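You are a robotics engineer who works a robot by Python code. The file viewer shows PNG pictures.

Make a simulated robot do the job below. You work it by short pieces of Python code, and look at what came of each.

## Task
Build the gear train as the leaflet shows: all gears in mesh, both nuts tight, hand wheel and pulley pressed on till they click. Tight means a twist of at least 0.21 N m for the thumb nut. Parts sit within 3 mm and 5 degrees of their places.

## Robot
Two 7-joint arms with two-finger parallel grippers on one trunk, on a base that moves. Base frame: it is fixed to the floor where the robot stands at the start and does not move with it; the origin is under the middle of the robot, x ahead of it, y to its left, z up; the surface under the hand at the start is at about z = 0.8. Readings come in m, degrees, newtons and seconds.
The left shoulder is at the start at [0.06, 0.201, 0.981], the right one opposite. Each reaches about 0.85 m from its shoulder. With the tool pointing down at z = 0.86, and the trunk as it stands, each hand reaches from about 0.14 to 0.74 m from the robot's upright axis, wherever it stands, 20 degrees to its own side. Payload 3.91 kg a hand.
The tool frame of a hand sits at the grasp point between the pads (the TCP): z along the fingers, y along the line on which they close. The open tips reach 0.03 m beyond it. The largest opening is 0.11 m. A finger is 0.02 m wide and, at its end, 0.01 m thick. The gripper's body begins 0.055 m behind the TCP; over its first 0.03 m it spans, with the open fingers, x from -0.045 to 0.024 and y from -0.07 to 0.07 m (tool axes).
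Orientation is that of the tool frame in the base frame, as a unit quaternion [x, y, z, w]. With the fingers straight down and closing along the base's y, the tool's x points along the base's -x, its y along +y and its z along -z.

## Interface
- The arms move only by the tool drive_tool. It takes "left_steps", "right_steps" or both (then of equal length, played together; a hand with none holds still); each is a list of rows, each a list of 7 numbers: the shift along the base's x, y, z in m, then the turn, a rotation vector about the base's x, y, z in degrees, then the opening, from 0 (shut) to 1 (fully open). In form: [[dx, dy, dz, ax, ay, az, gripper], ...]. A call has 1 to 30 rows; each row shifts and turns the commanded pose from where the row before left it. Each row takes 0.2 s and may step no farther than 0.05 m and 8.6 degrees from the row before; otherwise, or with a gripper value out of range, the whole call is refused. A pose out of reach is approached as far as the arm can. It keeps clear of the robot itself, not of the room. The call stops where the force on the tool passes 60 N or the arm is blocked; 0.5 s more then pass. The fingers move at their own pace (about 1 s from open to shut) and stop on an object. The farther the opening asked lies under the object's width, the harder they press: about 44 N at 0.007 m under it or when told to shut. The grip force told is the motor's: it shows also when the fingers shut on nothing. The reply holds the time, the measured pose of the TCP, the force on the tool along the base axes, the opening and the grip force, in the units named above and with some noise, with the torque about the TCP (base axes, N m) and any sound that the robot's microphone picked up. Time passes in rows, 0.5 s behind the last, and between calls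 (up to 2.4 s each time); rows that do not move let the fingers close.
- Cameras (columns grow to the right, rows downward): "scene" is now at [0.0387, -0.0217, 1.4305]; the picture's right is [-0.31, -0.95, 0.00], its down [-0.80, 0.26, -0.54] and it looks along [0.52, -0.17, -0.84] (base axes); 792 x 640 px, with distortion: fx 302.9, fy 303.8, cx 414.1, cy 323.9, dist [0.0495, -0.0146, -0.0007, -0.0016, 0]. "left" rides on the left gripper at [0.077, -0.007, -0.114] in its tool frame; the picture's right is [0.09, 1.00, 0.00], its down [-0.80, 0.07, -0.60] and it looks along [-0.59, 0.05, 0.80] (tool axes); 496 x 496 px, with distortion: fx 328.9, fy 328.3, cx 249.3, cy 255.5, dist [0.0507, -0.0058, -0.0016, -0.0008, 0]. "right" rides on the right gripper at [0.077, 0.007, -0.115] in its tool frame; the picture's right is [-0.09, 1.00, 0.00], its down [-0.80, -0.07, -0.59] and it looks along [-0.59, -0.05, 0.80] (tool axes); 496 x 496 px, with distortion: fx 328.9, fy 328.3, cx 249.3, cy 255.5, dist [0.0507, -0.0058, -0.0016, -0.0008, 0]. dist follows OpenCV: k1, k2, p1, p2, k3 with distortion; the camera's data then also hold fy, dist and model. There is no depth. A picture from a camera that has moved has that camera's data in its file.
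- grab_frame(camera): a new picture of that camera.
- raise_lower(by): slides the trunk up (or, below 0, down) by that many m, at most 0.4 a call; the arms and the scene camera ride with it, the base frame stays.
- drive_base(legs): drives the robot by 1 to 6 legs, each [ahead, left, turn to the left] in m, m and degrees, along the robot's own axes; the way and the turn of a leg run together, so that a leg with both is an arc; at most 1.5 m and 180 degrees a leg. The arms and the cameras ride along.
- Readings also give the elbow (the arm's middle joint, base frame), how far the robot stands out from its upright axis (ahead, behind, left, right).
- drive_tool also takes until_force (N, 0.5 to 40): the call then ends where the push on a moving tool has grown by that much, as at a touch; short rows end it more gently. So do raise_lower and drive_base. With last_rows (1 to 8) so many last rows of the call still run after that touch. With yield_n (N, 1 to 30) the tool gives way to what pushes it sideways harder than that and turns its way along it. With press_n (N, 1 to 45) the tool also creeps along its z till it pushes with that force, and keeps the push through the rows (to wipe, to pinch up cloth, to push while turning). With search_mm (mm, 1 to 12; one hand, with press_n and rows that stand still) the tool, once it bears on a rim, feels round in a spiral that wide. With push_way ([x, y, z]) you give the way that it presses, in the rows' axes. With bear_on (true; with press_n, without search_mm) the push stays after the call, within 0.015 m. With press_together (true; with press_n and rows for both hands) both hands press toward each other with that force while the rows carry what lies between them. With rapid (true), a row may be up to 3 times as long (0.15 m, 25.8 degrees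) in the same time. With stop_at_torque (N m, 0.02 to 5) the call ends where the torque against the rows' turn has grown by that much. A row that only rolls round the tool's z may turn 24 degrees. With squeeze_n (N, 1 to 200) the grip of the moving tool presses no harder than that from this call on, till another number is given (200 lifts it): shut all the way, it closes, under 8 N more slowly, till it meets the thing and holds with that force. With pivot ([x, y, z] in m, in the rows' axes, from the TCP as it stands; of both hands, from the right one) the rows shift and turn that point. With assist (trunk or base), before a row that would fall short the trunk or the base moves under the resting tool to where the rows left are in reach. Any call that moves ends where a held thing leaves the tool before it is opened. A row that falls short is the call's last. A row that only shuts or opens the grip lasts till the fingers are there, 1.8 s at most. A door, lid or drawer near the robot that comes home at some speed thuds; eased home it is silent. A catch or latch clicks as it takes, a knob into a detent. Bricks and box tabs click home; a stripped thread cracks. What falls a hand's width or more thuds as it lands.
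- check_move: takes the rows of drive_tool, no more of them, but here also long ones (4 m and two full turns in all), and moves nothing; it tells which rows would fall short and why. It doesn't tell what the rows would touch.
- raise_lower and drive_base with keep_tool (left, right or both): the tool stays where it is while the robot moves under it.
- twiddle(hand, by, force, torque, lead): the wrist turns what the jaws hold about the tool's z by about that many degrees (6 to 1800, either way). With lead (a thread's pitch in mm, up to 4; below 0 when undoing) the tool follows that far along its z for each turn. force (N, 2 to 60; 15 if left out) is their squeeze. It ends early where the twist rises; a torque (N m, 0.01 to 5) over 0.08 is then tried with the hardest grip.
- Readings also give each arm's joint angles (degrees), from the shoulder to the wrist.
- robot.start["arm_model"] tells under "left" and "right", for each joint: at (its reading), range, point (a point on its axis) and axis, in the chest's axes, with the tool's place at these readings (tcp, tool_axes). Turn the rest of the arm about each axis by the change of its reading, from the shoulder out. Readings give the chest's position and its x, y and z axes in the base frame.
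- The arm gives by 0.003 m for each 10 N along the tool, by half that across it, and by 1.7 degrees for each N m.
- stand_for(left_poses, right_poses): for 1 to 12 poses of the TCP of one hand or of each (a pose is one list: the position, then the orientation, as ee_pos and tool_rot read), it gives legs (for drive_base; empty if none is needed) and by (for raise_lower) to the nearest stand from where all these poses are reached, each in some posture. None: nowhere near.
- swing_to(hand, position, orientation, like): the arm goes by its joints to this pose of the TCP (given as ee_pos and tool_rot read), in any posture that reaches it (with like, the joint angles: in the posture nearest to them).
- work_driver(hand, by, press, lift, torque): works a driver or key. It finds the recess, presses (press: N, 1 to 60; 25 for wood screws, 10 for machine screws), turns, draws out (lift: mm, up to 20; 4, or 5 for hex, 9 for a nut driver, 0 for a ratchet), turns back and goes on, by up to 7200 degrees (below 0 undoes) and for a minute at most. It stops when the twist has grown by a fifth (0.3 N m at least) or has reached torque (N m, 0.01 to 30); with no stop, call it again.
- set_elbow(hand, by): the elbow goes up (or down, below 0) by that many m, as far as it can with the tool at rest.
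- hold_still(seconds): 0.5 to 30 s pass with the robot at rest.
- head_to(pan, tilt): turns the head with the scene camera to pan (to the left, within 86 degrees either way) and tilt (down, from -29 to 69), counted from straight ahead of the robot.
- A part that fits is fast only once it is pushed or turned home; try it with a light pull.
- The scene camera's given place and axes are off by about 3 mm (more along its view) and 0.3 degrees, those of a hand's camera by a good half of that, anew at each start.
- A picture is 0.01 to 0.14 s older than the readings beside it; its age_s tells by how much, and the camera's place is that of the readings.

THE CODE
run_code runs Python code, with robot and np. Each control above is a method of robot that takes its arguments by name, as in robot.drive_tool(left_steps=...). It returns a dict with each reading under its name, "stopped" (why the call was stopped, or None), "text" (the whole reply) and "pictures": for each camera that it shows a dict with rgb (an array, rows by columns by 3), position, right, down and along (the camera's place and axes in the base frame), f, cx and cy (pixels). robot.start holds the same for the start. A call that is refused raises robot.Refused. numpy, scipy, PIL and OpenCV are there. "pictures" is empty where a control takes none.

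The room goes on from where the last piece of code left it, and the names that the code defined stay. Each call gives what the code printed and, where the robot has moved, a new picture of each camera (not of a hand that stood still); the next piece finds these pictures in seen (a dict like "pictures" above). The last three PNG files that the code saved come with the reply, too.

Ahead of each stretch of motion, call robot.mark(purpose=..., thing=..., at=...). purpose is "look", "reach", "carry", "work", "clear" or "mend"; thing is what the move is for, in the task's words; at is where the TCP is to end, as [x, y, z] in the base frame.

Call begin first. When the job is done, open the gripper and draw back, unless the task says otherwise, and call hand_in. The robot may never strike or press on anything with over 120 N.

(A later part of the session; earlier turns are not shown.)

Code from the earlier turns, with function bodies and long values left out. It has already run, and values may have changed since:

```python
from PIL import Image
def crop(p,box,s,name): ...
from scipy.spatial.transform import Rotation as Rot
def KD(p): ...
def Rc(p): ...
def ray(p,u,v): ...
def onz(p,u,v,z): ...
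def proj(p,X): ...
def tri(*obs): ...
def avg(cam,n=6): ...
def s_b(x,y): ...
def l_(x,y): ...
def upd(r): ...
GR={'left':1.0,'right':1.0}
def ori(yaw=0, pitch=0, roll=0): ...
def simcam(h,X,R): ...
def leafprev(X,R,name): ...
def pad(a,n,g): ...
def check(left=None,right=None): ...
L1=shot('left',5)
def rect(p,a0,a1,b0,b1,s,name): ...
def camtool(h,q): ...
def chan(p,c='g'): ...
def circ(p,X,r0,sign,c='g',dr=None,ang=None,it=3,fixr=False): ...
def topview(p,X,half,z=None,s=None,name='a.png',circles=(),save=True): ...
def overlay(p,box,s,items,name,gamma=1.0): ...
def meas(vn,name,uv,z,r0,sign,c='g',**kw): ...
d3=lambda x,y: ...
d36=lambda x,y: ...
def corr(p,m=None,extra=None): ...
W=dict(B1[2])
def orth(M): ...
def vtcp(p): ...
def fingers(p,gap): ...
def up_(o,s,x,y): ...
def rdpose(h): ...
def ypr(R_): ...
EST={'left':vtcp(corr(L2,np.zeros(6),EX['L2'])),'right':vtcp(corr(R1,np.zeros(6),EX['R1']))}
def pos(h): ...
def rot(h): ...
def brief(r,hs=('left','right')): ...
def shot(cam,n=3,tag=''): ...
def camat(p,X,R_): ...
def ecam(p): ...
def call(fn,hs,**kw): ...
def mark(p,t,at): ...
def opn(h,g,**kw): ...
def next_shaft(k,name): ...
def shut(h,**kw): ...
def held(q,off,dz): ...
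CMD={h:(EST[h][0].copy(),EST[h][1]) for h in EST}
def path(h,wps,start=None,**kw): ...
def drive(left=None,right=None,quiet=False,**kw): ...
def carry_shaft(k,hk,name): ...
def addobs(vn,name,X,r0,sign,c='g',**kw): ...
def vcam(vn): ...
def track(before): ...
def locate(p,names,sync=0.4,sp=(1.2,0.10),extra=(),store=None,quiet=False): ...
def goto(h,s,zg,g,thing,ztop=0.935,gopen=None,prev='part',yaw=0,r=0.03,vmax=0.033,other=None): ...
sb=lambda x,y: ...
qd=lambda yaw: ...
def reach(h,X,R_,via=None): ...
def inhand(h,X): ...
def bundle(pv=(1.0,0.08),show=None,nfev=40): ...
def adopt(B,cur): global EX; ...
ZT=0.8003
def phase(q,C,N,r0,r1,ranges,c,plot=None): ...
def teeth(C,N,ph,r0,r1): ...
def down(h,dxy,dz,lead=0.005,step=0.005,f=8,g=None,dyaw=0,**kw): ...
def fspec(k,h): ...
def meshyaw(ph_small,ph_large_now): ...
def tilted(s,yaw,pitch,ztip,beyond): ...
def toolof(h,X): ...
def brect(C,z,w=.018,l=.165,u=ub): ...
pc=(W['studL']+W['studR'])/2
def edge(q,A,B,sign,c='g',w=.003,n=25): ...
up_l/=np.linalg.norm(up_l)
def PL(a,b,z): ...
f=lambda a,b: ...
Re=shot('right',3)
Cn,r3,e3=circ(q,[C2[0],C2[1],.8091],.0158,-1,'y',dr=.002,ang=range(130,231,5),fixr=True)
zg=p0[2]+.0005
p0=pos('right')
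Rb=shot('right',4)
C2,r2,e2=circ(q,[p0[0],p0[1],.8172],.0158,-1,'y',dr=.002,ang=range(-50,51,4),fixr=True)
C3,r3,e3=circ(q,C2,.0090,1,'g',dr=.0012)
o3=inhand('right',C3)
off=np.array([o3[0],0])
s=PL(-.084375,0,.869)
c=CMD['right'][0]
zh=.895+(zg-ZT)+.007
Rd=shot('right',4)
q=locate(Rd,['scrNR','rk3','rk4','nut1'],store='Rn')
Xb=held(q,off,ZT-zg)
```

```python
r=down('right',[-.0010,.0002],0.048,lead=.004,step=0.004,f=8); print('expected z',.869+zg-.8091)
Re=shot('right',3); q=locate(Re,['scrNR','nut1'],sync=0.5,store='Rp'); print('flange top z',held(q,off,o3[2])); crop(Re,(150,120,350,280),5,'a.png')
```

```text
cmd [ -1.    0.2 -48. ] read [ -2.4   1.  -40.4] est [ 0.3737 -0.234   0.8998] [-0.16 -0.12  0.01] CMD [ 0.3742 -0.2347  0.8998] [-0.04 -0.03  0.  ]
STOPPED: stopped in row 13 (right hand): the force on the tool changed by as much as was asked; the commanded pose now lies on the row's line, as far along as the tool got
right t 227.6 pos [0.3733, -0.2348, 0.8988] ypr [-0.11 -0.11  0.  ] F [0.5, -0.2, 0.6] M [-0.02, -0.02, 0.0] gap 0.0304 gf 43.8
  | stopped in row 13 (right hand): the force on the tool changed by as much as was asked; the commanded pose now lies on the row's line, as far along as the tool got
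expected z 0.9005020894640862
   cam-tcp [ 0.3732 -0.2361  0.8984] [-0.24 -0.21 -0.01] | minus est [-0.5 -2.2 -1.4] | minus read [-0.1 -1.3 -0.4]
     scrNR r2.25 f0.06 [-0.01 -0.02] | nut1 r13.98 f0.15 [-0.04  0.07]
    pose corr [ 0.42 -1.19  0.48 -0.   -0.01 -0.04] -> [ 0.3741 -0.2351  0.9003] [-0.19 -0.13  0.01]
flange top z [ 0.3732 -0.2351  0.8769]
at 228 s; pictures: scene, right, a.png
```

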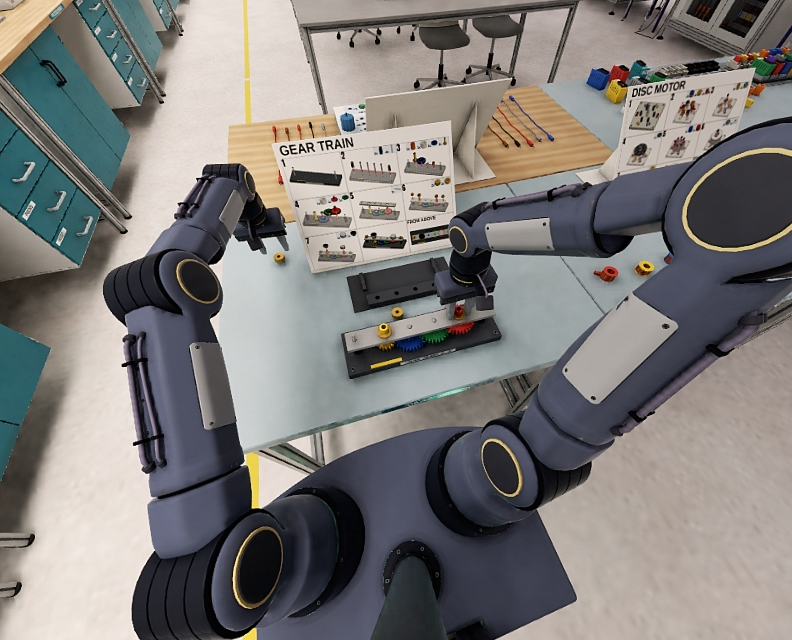

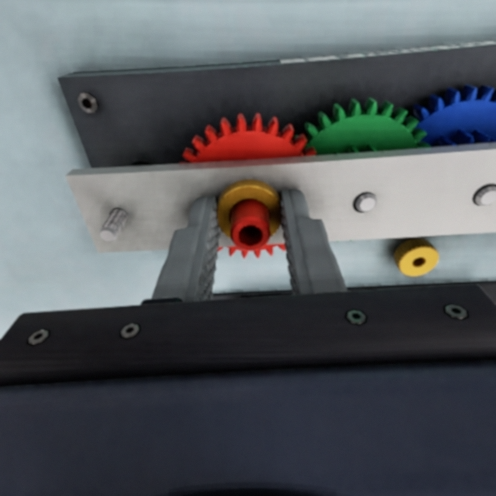

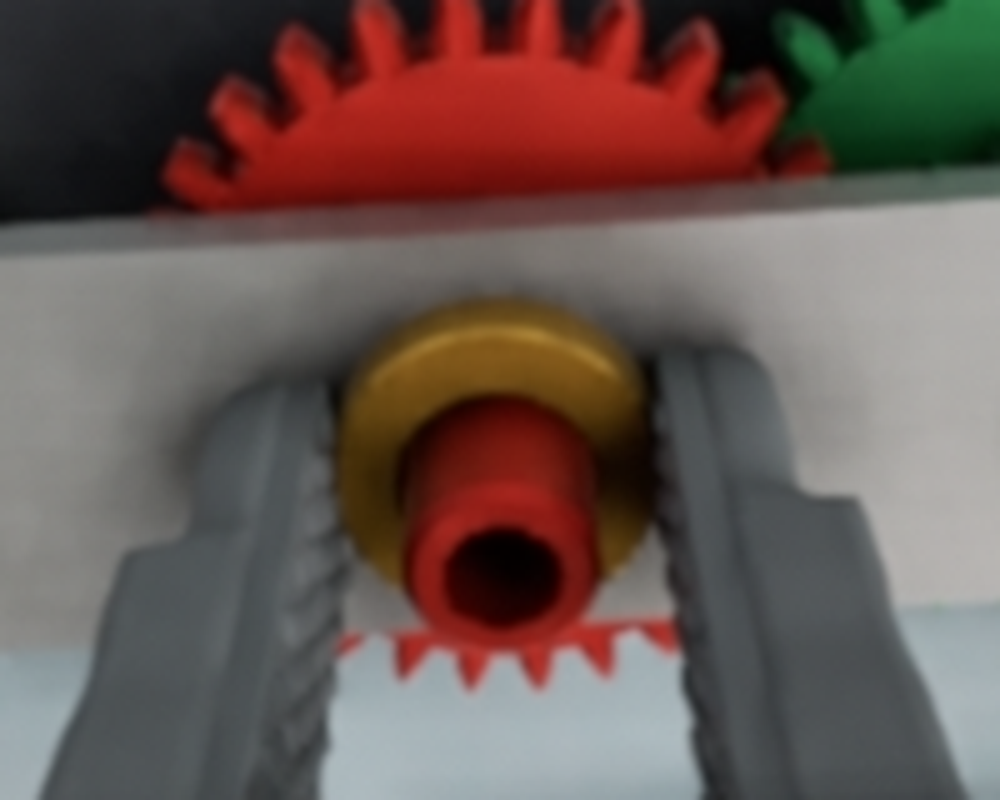

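```python
s=W['nut1']; r=goto('right',s,0.872,0.42,'first thumb nut',ztop=0.945,gopen=0.38,prev='second bush',vmax=0.028)
Ra=shot('right',4); q=locate(Ra,['nut1','rk1','rk2','rk3','rk4'],sync=0.5,store='Rq')
d=np.array([s[0],s[1],.8358])-pos('right'); print(d); c=CMD['right'][0]
if np.linalg.norm(d[:2])<.004:
    r=drive(right=path('right',[(c+[d[0],d[1],-.015],ori(0)),(c+d,ori(0))],r=.005,vmax=0.013))
    Rb=shot('right',4); q=locate(Rb,['nut1','rk1','rk2','rk3','rk4'],sync=0.3,store='Rr'); print((s-pos('right'))*1000)
    overlay(q,(160,130,340,280),5,[(s,.014),(s,.004),([s[0],s[1],ZT],.014)],'a.png',0.9);
```

```text
cmd [ 84.1 119.4 -28.1] read [ 84.9 120.8 -29.7] est [ 0.4592 -0.1145  0.8702] [-0.13 -0.12  0.12] CMD [ 0.4582 -0.1155  0.872 ] [0. 0. 0.]
right t 231.8 pos [0.4586, -0.1153, 0.8696] ypr [-0.11 -0.11  0.11] F [-0.2, 0.3, -0.5] M [-0.02, 0.01, -0.02] gap 0.0454 gf 0.0
   cam-tcp [ 0.4575 -0.1162  0.8692] [-0.29 -0.23  0.08] | minus est [-1.7 -1.7 -1. ] | minus read [-1.1 -0.9 -0.4]
    rejected rk1 4.99 0.29
    rejected rk2 5.38 0.08
    rejected rk3 5.65 0.22
    rejected rk4 5.38 0.11
     nut1 r13.73 f0.12 [-0.05 -0.02]
    pose corr [-0.75 -1.55 -0.29 -0.01  0.    0.  ] -> [ 0.4584 -0.1161  0.8699] [-0.13 -0.11  0.11]
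[-0.0002  0.0006 -0.0341]
   cmd [ -0.2   0.6 -34.1] read [ -2.3  -0.2 -34. ] est [ 0.4564 -0.1157  0.836 ] [-0.12 -0.11  0.11] CMD [ 0.4581 -0.1152  0.8368] [0. 0. 0.]
right t 233.2 pos [0.4563, -0.1155, 0.8356] ypr [-0.11 -0.11  0.11] F [0.3, 0.2, -0.4] M [0.0, 0.03, 0.01] gap 0.0454 gf 0.0
   cam-tcp [ 0.4563 -0.1156  0.8352] [-0.23 -0.21 -0.01] | minus est [-0.1  0.  -0.8] | minus read [-0.  -0.1 -0.4]
     nut1 r13.86 f0.12 [0.03 0.03]
    pose corr [ 0.93  1.11  0.47  0.   -0.    0.  ] -> [ 0.4573 -0.1145  0.8364] [-0.12 -0.12  0.11]
[  0.9145  -0.9344 -19.5302]
at 233 s; pictures: scene, right, a.png
```

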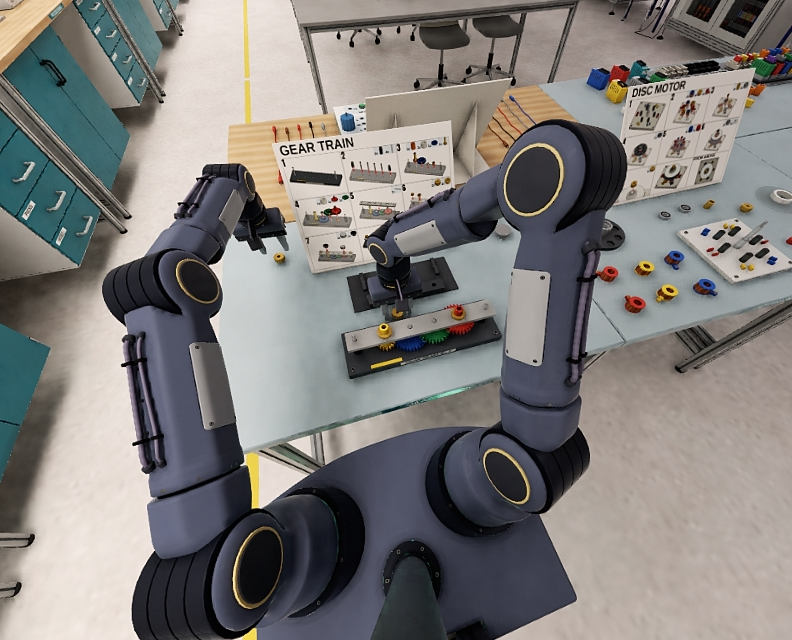

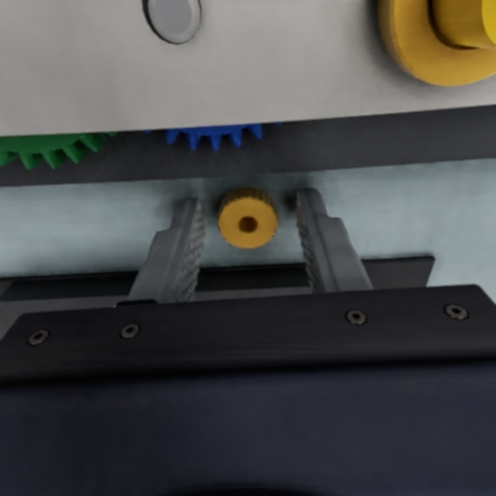

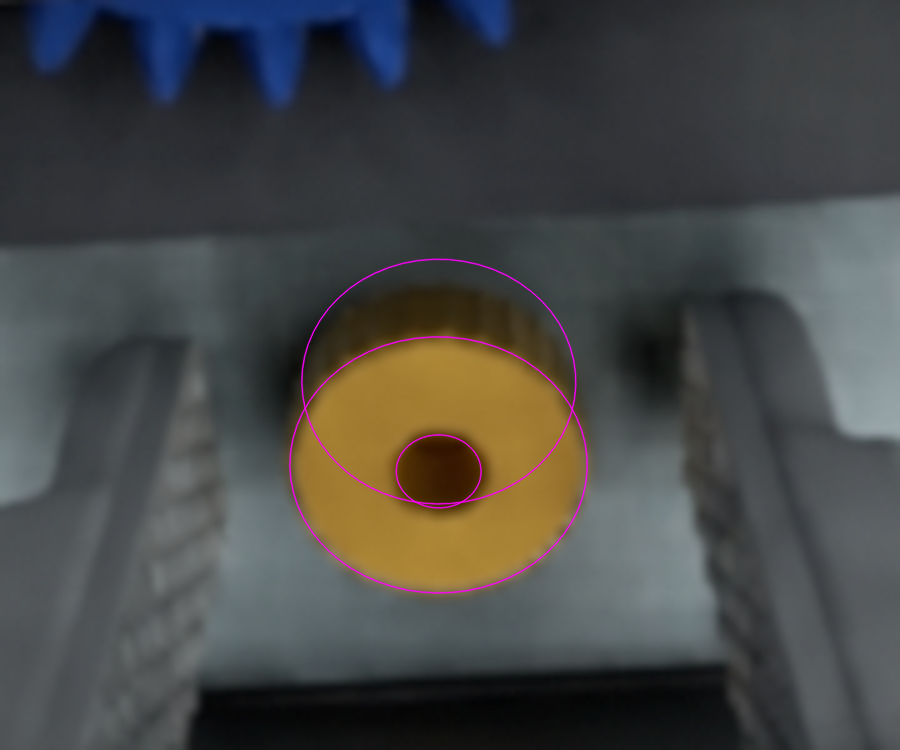

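```python
drive(right=[[.0009,-0.0007,0,0,0,0,0.33],[0,0,0,0,0,0,0]]); p0=pos('right'); zg=p0[2]
Rb=shot('right',4); q=ecam(Rb)
C2,r2,e2=circ(q,[p0[0],p0[1],.8169],.0139,-1,'y',dr=.002,ang=range(-50,51,4),fixr=True); C3,r3,e3=circ(q,C2,.004,1,'g',dr=.0012); o3=inhand('right',C3); print(inhand('right',C2)*1000,o3*1000,r3,e3)
off=np.array([o3[0],0]); s=W['studR']; c=CMD['right'][0]
YN=75; zh=.8864+(zg-ZT)+.007; o=Rot.from_euler('z',YN,degrees=True).apply([off[0],0,0])
mark('carry','first thumb nut',[s[0],s[1],zh-.01])
rows=path('right',[([c[0],c[1],0.935],ori(0)),([s[0]-o[0],s[1]-o[1],zh+.022],ori(YN-3)),([s[0]-o[0],s[1]-o[1],zh],ori(YN))],r=0.03,vmax=0.03)
check(None,rows); r=drive(right=rows); print([l for l in r['text'].split('\n') if 'allow' in l],r['right_joint angles'])
Rd=shot('right',4); q=locate(Rd,['scrNR','scrFR'],store='Rs')
Xb=held(q,off,ZT-zg)
overlay(q,(50,30,446,290),3.6,[(PL(-.084375,0,.894),.009),(PL(-.15,0,.869),.0045),(W['studR'],.003),(held(q,off,o3[2]),.014),brect(pc,.869,.022,.1675,up_l)],'a.png',0.8); print((s-Xb)*1000)
```

```text
cmd [ 0.9 -0.7  0. ] read [ 2.3 -0.2  0.3] est [ 0.4596 -0.1147  0.8367] [-0.24  0.11 -0.  ] CMD [ 0.4587 -0.1157  0.8367] [-0.02 -0.02  0.02]
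right t 234.0 pos [0.4586, -0.1157, 0.8359] ypr [-0.23  0.11 -0.  ] F [-0.8, 0.2, -0.2] M [-0.02, -0.01, 0.0] gap 0.0268 gf 43.5
   cam-tcp [ 0.4587 -0.1161  0.8349] [-0.2  -0.15  0.08] | minus est [-0.9 -1.4 -1.8] | minus read [ 0.1 -0.4 -1. ]
[ -0.3418   0.1498 -19.8187] [  0.1783   0.0403 -19.8177] 0.004661298841378801 0.11105264820209305
16 rows: every row is in reach
   cmd [ -87.2 -184.9   93.1] read [ -87.3 -184.8   92.3] est [ 0.3719 -0.2995  0.9287] [75.21 -0.03  0.41] CMD [ 0.3716 -0.3006  0.9298] [75.  0.  0.]
right t 237.6 pos [0.3713, -0.3005, 0.9282] ypr [75.21 -0.03  0.41] F [-0.1, -0.2, -1.0] M [-0.03, 0.01, 0.04] gap 0.0268 gf 44.4
["right joints allow a turn about the tool's z of: [240.0, -100.0]"] [12.2, 7.2, 5.0, 113.1, -23.9, 59.6, -70.1]
   cam-tcp [ 0.371  -0.302   0.9279] [75.17 -0.1   0.27] | minus est [-0.9 -2.5 -0.8] | minus read [-0.3 -1.5 -0.3]
     scrNR r2.27 f0.04 [ 0.11 -0.03] | scrFR r2.06 f0.06 [-0.09 -0.  ]
    pose corr [-1.44 -1.25  0.53 -0.02  0.02 -0.01] -> [ 0.3705 -0.3007  0.9292] [75.2  -0.01  0.42]
[ 1.3762  0.0215 -6.3751]
at 238 s; pictures: scene, right, a.png
```

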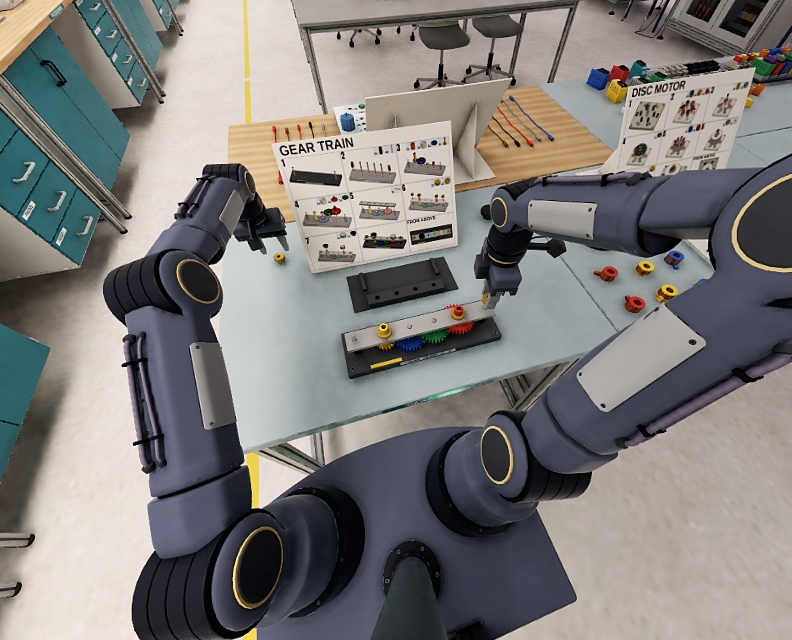

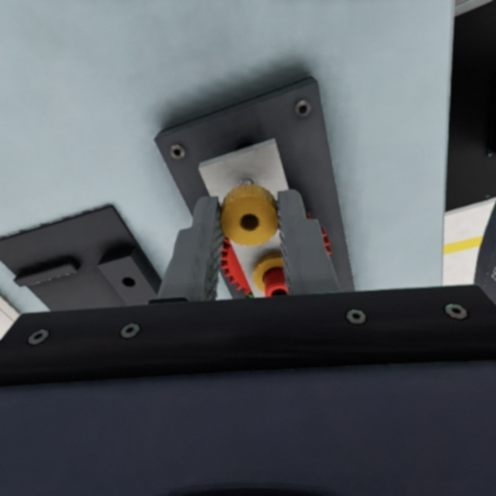

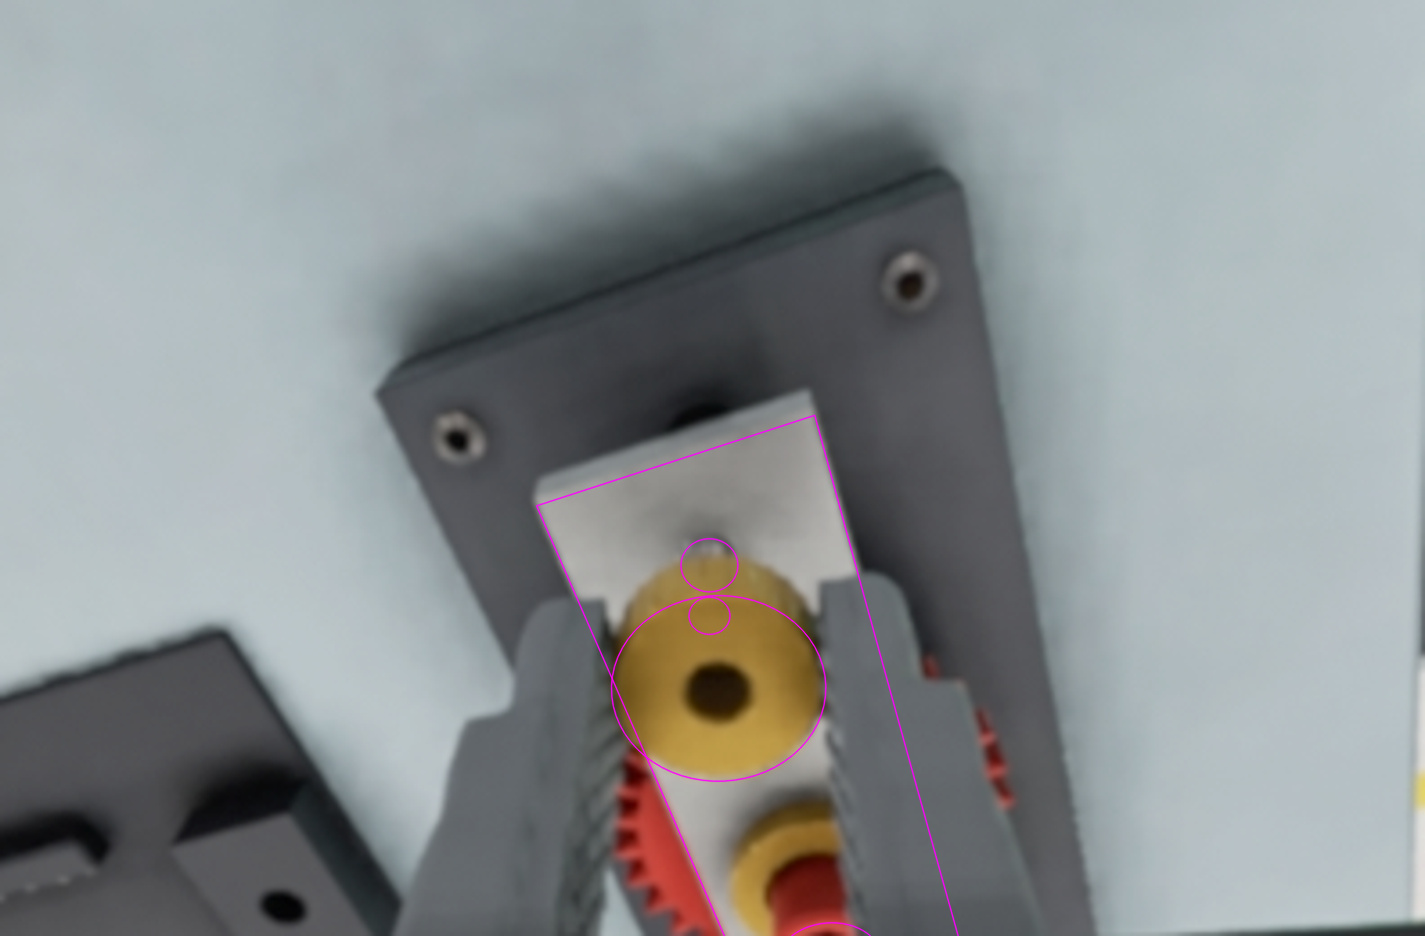

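```python
r=down('right',[.0012,.0001],0.022,lead=.004,step=0.002,f=4)
Rd=shot('right',3); q=locate(Rd,['scrNR','scrFR'],store='Rt',sync=0); Xb=held(q,off,ZT-zg); print('nut bottom rel stud top',(Xb-s)*1000)
C3,r3,e3=circ(q,held(q,off,o3[2]),.0046,1,'g',dr=.0012); print(inhand('right',C3)*1000)
crop(Rd,(170,130,330,290),5,'a.png')
```

```text
cmd [  1.2   0.1 -22. ] read [  1.1   0.3 -19.9] est [ 0.3718 -0.3002  0.9092] [75.13 -0.08 -0.06] CMD [ 0.3723 -0.3006  0.9076] [75.04 -0.    0.08]
right t 240.1 pos [0.3724, -0.3002, 0.9083] ypr [75.14 -0.09 -0.07] F [0.4, 1.0, 2.4] M [0.03, -0.01, 0.03] gap 0.0268 gf 43.8
   cam-tcp [ 0.3714 -0.3005  0.9068] [75.08 -0.08 -0.2 ] | minus est [-0.4 -0.4 -2.4] | minus read [-1.  -0.3 -1.5]
     scrNR r2.37 f0.05 [-0.   -0.03] | scrFR r2.15 f0.05 [0.   0.02]
    pose corr [-0.08 -0.36 -0.08 -0.   -0.    0.01] -> [ 0.3718 -0.3005  0.9091] [75.14 -0.07 -0.06]
nut bottom rel stud top [  0.2311   0.1411 -13.7312]
[  0.0361  -0.0948 -19.8176]
at 240 s; pictures: scene, right, a.png
```

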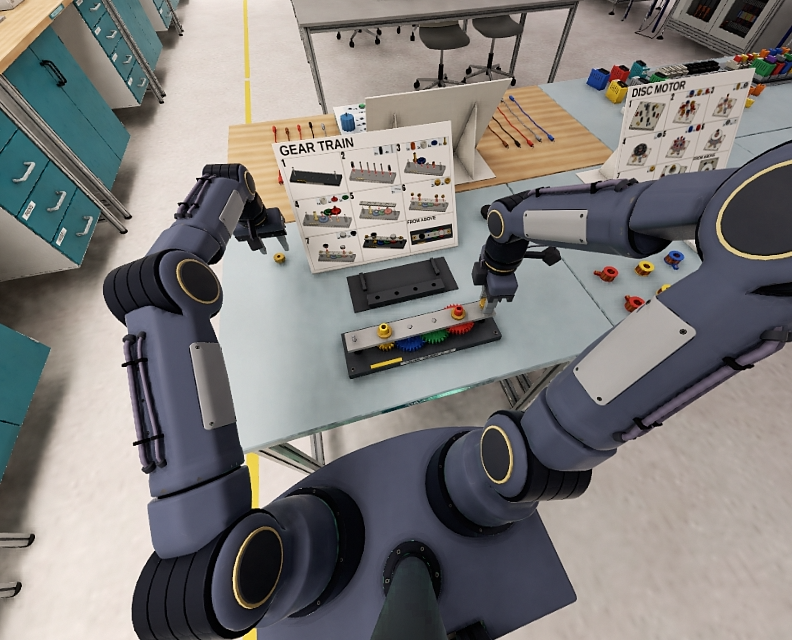

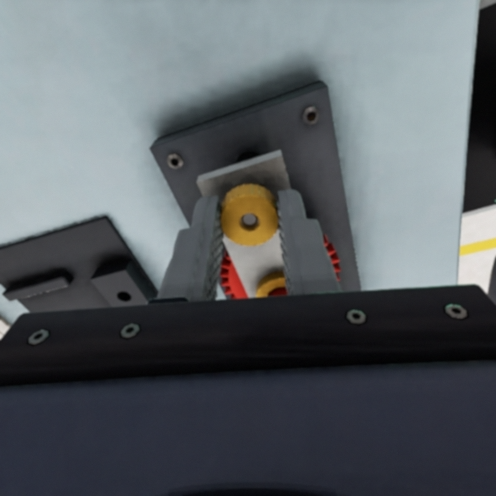

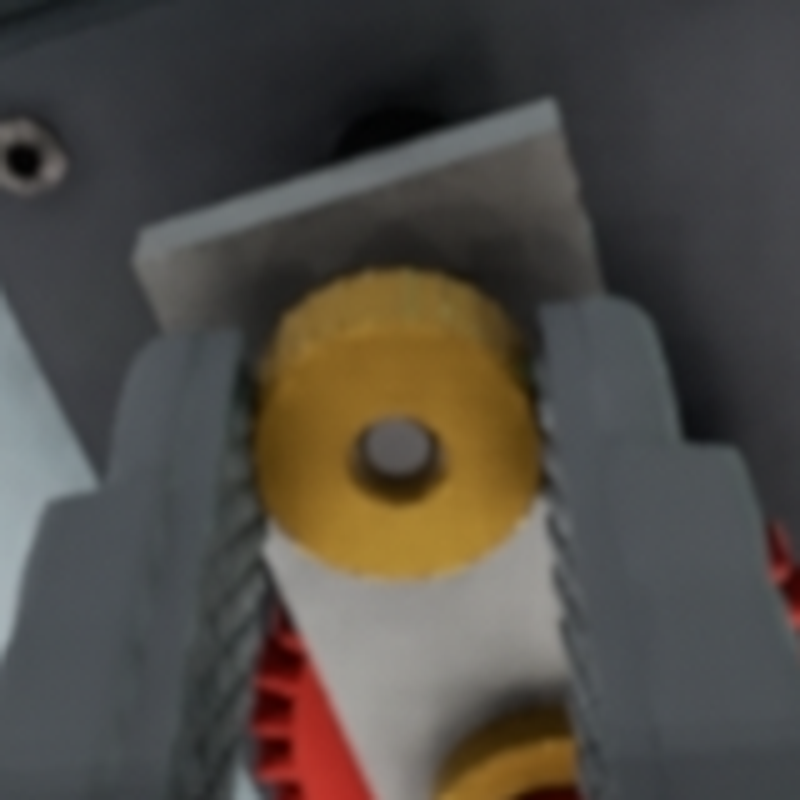

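```python
mark('work','first thumb nut',pos('right')-[0,0,.004])
r=call(robot.twiddle,['right'],hand='right',by=1800,force=15,torque=0.3,lead=1.25)
print(r['right_joint angles']); print({k:v for k,v in r.items() if not k.startswith(('left','right','pictures','text'))})
CMD['right']=(pos('right'),rot('right')); GR['right']=r['right_finger_gap']/0.11
Rd=shot('right',3); crop(Rd,(130,100,370,300),4,'a.png')
```

```text
right t 301.2 pos [0.3725, -0.3008, 0.9063] ypr [-156.1     0.13    0.5 ] F [0.1, -0.04, -0.07] M [-0.01, 0.01, -0.04] gap 0.0423 gf 0.1
  | fingers rolled: 1130.0
  | strokes: 7
[-12.6, 10.2, -23.5, 115.3, -20.2, 52.8, 157.6]
{'stopped': None, 'time': 301.2, 'trunk travel left (down, up)': [-0.425, 0.165], 'robot x, y, heading': [0.0012, 0.0001, 0.1], 'stands out': [0.759, 0.287, 0.287, 0.366], 'chest position': [0.002, 0.0005, 0.9816], 'chest axes': [[1.0, 0.0, -0.0023], [0.0, 1.0, 0.0004], [0.0023, -0.0004, 1.0]], 'head pan, tilt': [-17.9, 57.0], 'fingers rolled': 1130.0, 'strokes': 7}
   cam-tcp [ 0.3705 -0.3009  0.9065] [-156.2     0.12    0.36] | minus est [-2.2 -0.9 -0.3] | minus read [-2.  -0.1  0.2]
at 301 s; pictures: scene, right, a.png
```

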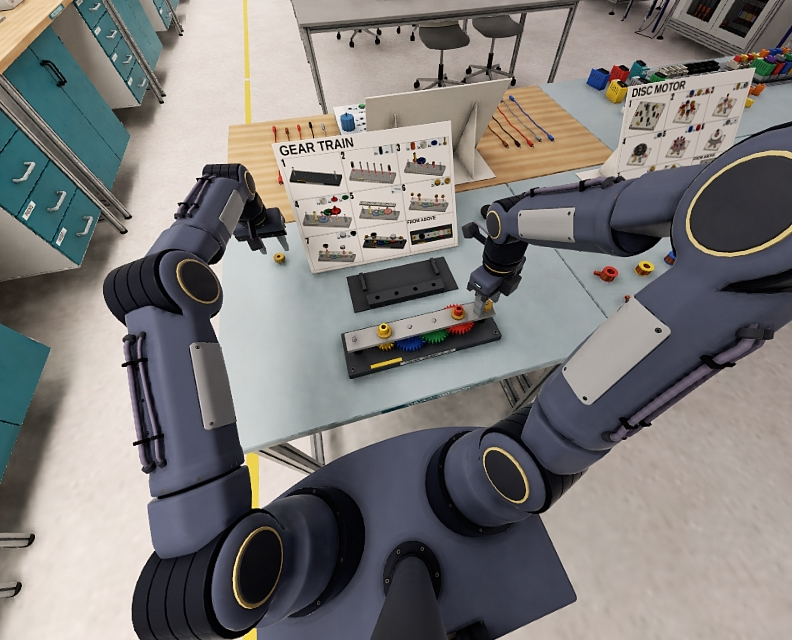

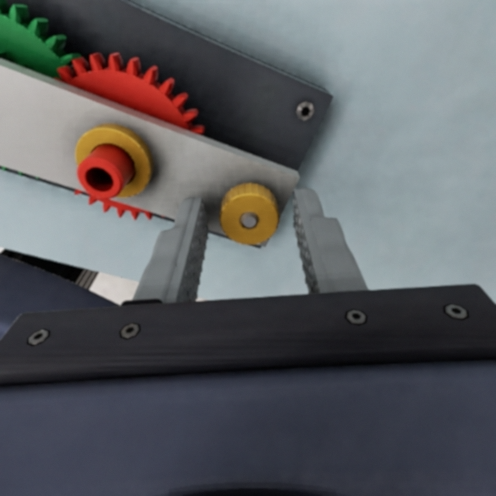

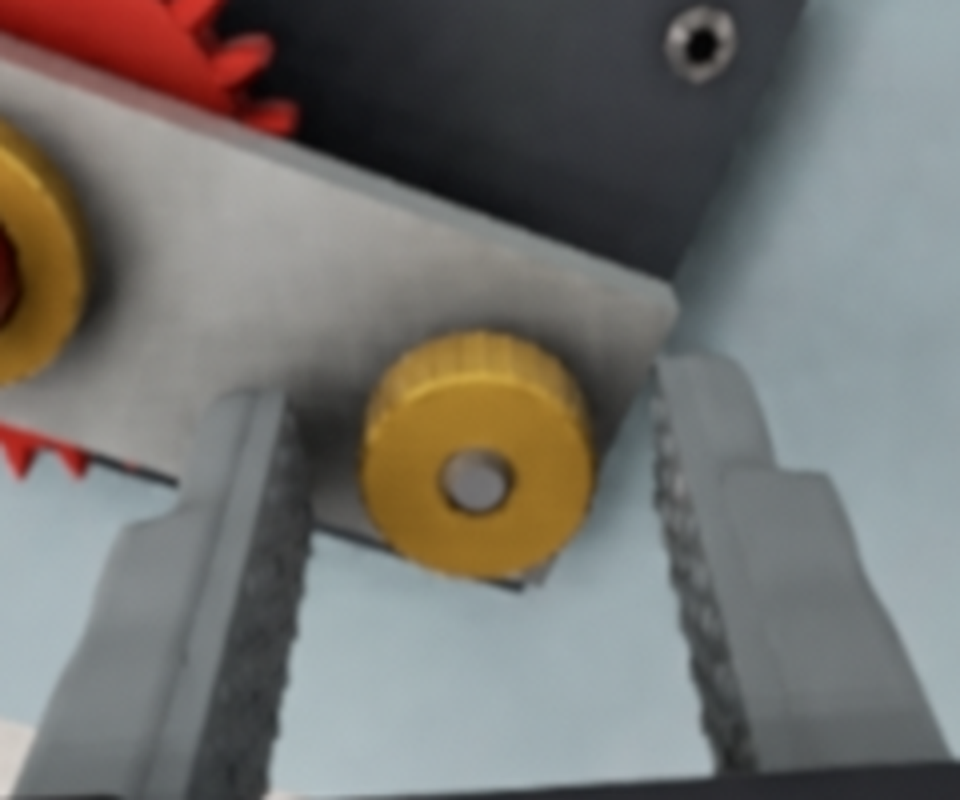

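```python
print(r['text'])
q=locate(Rd,['scrFR'],sync=1.0,store='Ru')
for z in(.8856,.8875): 
    C,r_,e_=circ(q,[s[0],s[1],z],.0139,-1,'y',dr=.002,ang=range(-250,-60,4),fixr=True); print(z,(C-s)*1000,e_)
print('stud',(circ(q,s,.003,-1,'g',dr=.0008)[0]-s)*1000)
overlay(q,(190,160,310,270),8,[([s[0],s[1],.8856],.014),([s[0],s[1],.8856],.0046),(s,.003),brect(pc,.869,.022,.1675,up_l)],'a.png',0.9);
```

```text
time: 301.2
left_ee_pos: [0.7312, 0.1442, 0.8692]
left_tool_rot: [0.038, 0.991, -0.005, 0.129]
left_force: [-0.4, 0.3, -1.0]
left_mean force: [-0.18, -0.03, 0.13]
left_moment: [0.03, -0.01, 0.0]
left_finger_gap: 0.0467
left_grip_force: 0.0
left_joint angles: [-8.4, 68.4, -3.6, 32.9, -18.3, 66.6, 6.1]
left_elbow: [0.3714, 0.1978, 1.1128]
right_ee_pos: [0.3725, -0.3008, 0.9063]
right_tool_rot: [0.978, 0.207, 0.002, 0.004]
right_force: [-0.4, 0.9, -0.4]
right_mean force: [0.1, -0.04, -0.07]
right_moment: [-0.01, 0.01, -0.04]
right_finger_gap: 0.0423
right_grip_force: 0.1
right_joint angles: [-12.6, 10.2, -23.5, 115.3, -20.2, 52.8, 157.6]
right_elbow: [0.1174, -0.3017, 1.2978]
trunk travel left (down, up): [-0.425, 0.165]
robot x, y, heading: [0.0012, 0.0001, 0.1]
stands out: [0.759, 0.287, 0.287, 0.366]
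chest position: [0.002, 0.0005, 0.9816]
chest axes: [[1.0, 0.0, -0.0023], [0.0, 1.0, 0.0004], [0.0023, -0.0004, 1.0]]
head pan, tilt: [-17.9, 57.0]
fingers rolled: 1130.0
strokes: 7
     scrFR r2.20 f0.07 [0.   0.03]
    pose corr [-1.03 -0.43  0.25 -0.    0.01 -0.  ] -> [ 0.3717 -0.3005  0.907 ] [-156.1     0.12    0.5 ]
0.8856 [ 0.3756  0.0252 -0.8328] 0.1386907206639282
0.8875 [1.6397 0.497  1.0672] 0.19999358296179842
stud [ 0.0815 -0.0511  0.    ]
at 301 s; pictures: a.png
```

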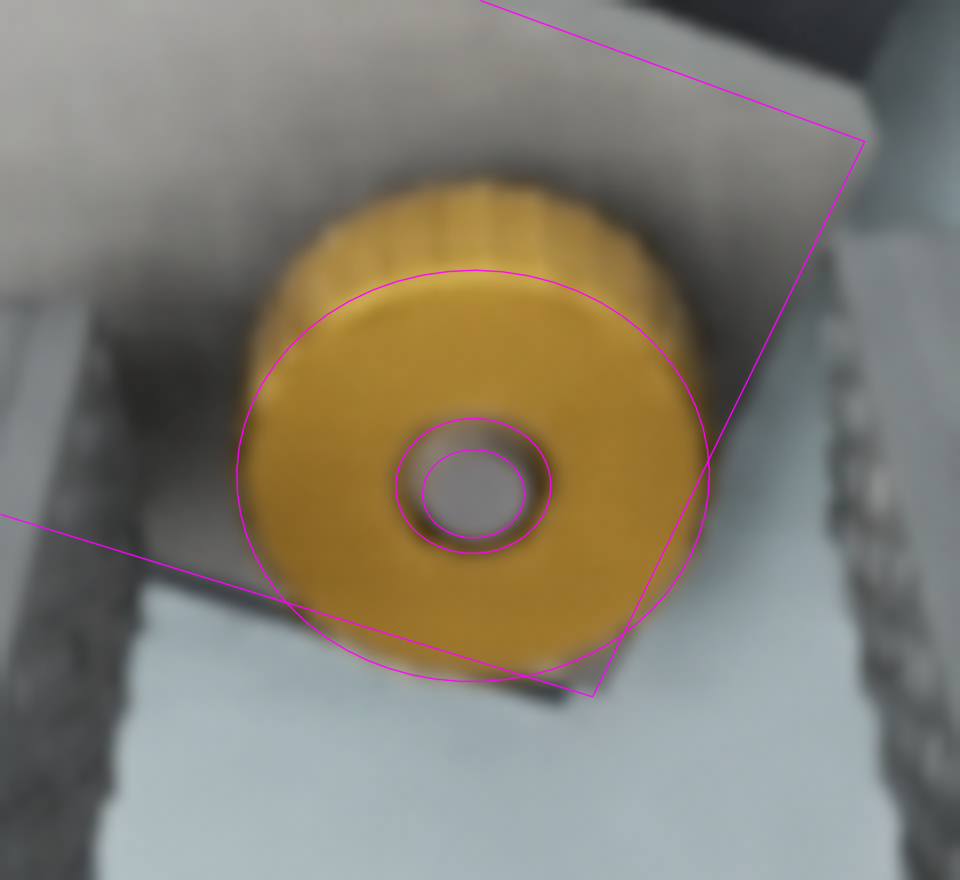

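```python
r=call(robot.twiddle,['right'],hand='right',by=720,force=15,torque=0.3,lead=1.25)
print(r['right_joint angles']); print({k:v for k,v in r.items() if not k.startswith(('left','right','pictures','text','chest','head','stands','robot','trunk'))})
CMD['right']=(pos('right'),rot('right')); GR['right']=r['right_finger_gap']/0.11
Rd=shot('right',3); crop(Rd,(130,100,370,300),4,'a.png')
```

```text
STOPPED: the twist at the wrist rose to the torque asked for
right t 337.4 pos [0.3724, -0.301, 0.9059] ypr [-42.2   0.    0. ] F [-0.04, 0.32, -0.29] M [0.02, 0.02, 0.02] gap 0.0426 gf 0.0
  | fingers rolled: 240.0
  | strokes: 4
  | stopped: the twist at the wrist rose to the torque asked for
[-1.8, 9.8, -11.9, 115.0, -22.1, 53.9, 45.3]
{'stopped': 'the twist at the wrist rose to the torque asked for', 'time': 337.4, 'fingers rolled': 240.0, 'strokes': 4}
   cam-tcp [ 0.3721 -0.3027  0.9048] [-42.3    0.03  -0.01] | minus est [-0.6 -2.6 -1.6] | minus read [-0.3 -1.7 -1.1]
at 337 s; pictures: scene, right, a.png
```

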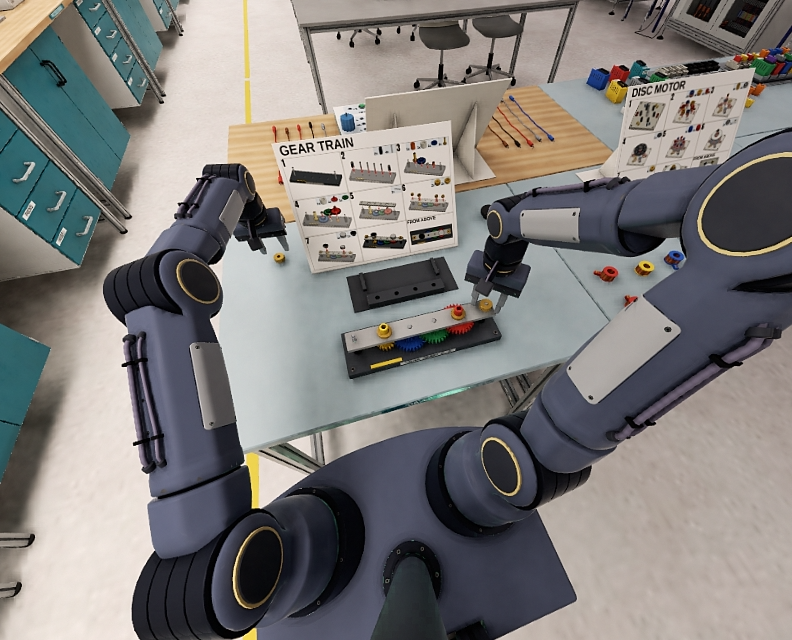

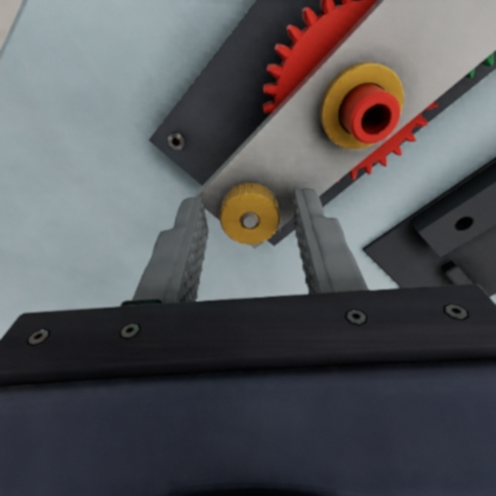

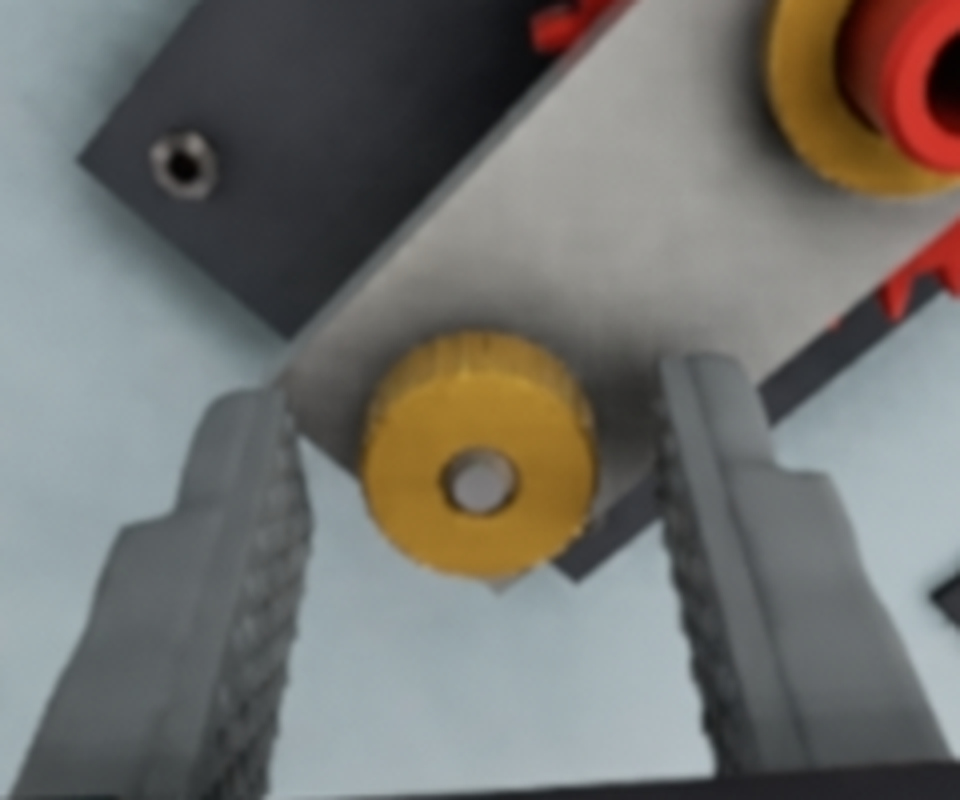

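```python
qa,qb,qs=vcam('Rw'),vcam('Rw2'),vcam('S0')
for z in(.818,.821,.824,.827):
    X=onz(qa,386.5,85,z)
    A=circ(qa,X,.024,-1,'r',dr=.004,ang=range(-110,100,5),it=5); B=circ(qb,X,.024,-1,'r',dr=.004,ang=range(-110,100,5),it=5)
    print('pulley',z,A[0],round(A[1]*1000,1),round(A[2],2),'|',B[0],round(B[1]*1000,1),round(B[2],2),'| scene',onz(qs,*sb(163,298),z))
for z in(.826,.829,.832,.835):
    X=onz(qa,442,211,z)
    A=circ(qa,X,.026,1,'g',dr=.005,ang=range(-60,80,5),it=5); 
    print('wheel',z,A[0],round(A[1]*1000,1),round(A[2],2),'| scene',onz(qs,*sb(97,201),z))
```

```text
pulley 0.818 [ 0.6474 -0.4969  0.818 ] 23.6 0.24 | [ 0.6467 -0.4965  0.818 ] 23.2 0.19 | scene [ 0.645  -0.4961  0.818 ]
pulley 0.821 [ 0.6452 -0.497   0.821 ] 23.0 0.23 | [ 0.6438 -0.4966  0.821 ] 22.5 0.18 | scene [ 0.642  -0.4938  0.821 ]
pulley 0.824 [ 0.6429 -0.4971  0.824 ] 22.4 0.23 | [ 0.6409 -0.4967  0.824 ] 21.8 0.17 | scene [ 0.6391 -0.4914  0.824 ]
pulley 0.827 [ 0.6406 -0.4972  0.827 ] 21.9 0.22 | [ 0.638  -0.4968  0.827 ] 21.1 0.17 | scene [ 0.6361 -0.4891  0.827 ]
wheel 0.826 [ 0.7321 -0.4913  0.826 ] 24.4 0.14 | scene [ 0.7286 -0.4907  0.826 ]
wheel 0.829 [ 0.7275 -0.4915  0.829 ] 23.8 0.13 | scene [ 0.7252 -0.4884  0.829 ]
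wheel 0.832 [ 0.7229 -0.4918  0.832 ] 23.2 0.13 | scene [ 0.7218 -0.4861  0.832 ]
wheel 0.835 [ 0.7184 -0.492   0.835 ] 22.6 0.13 | scene [ 0.7184 -0.4838  0.835 ]
at 337 s; pictures: none, as the robot has not moved
```

```python
W['pul']=np.array([.648,-.4968,.8168]); W['whl']=np.array([.7325,-.4915,.8253])
def rings(C,lst): return [([C[0],C[1],z],r) for z,r in lst]
items=rings(W['pul'],[(.8168,.024),(ZT,.024)])+rings(W['whl'],[(.8253,.0245),(.8153,.0245),(ZT,.015)])
a=overlay(qa,(300,0,496,260),3.6,items,None,0.6); b=overlay(qb,(300,30,496,290),3.6,items,None,0.6); Image.fromarray(np.hstack([a,b])).save('a.png')
overlay(qs,(470,195,540,255),12,items,'b.png',0.7)
rect(L1,0.07,0.28,0.025,0.09,7000,'c.png')
```

```text
at 337 s; pictures: a.png, b.png, c.png
```

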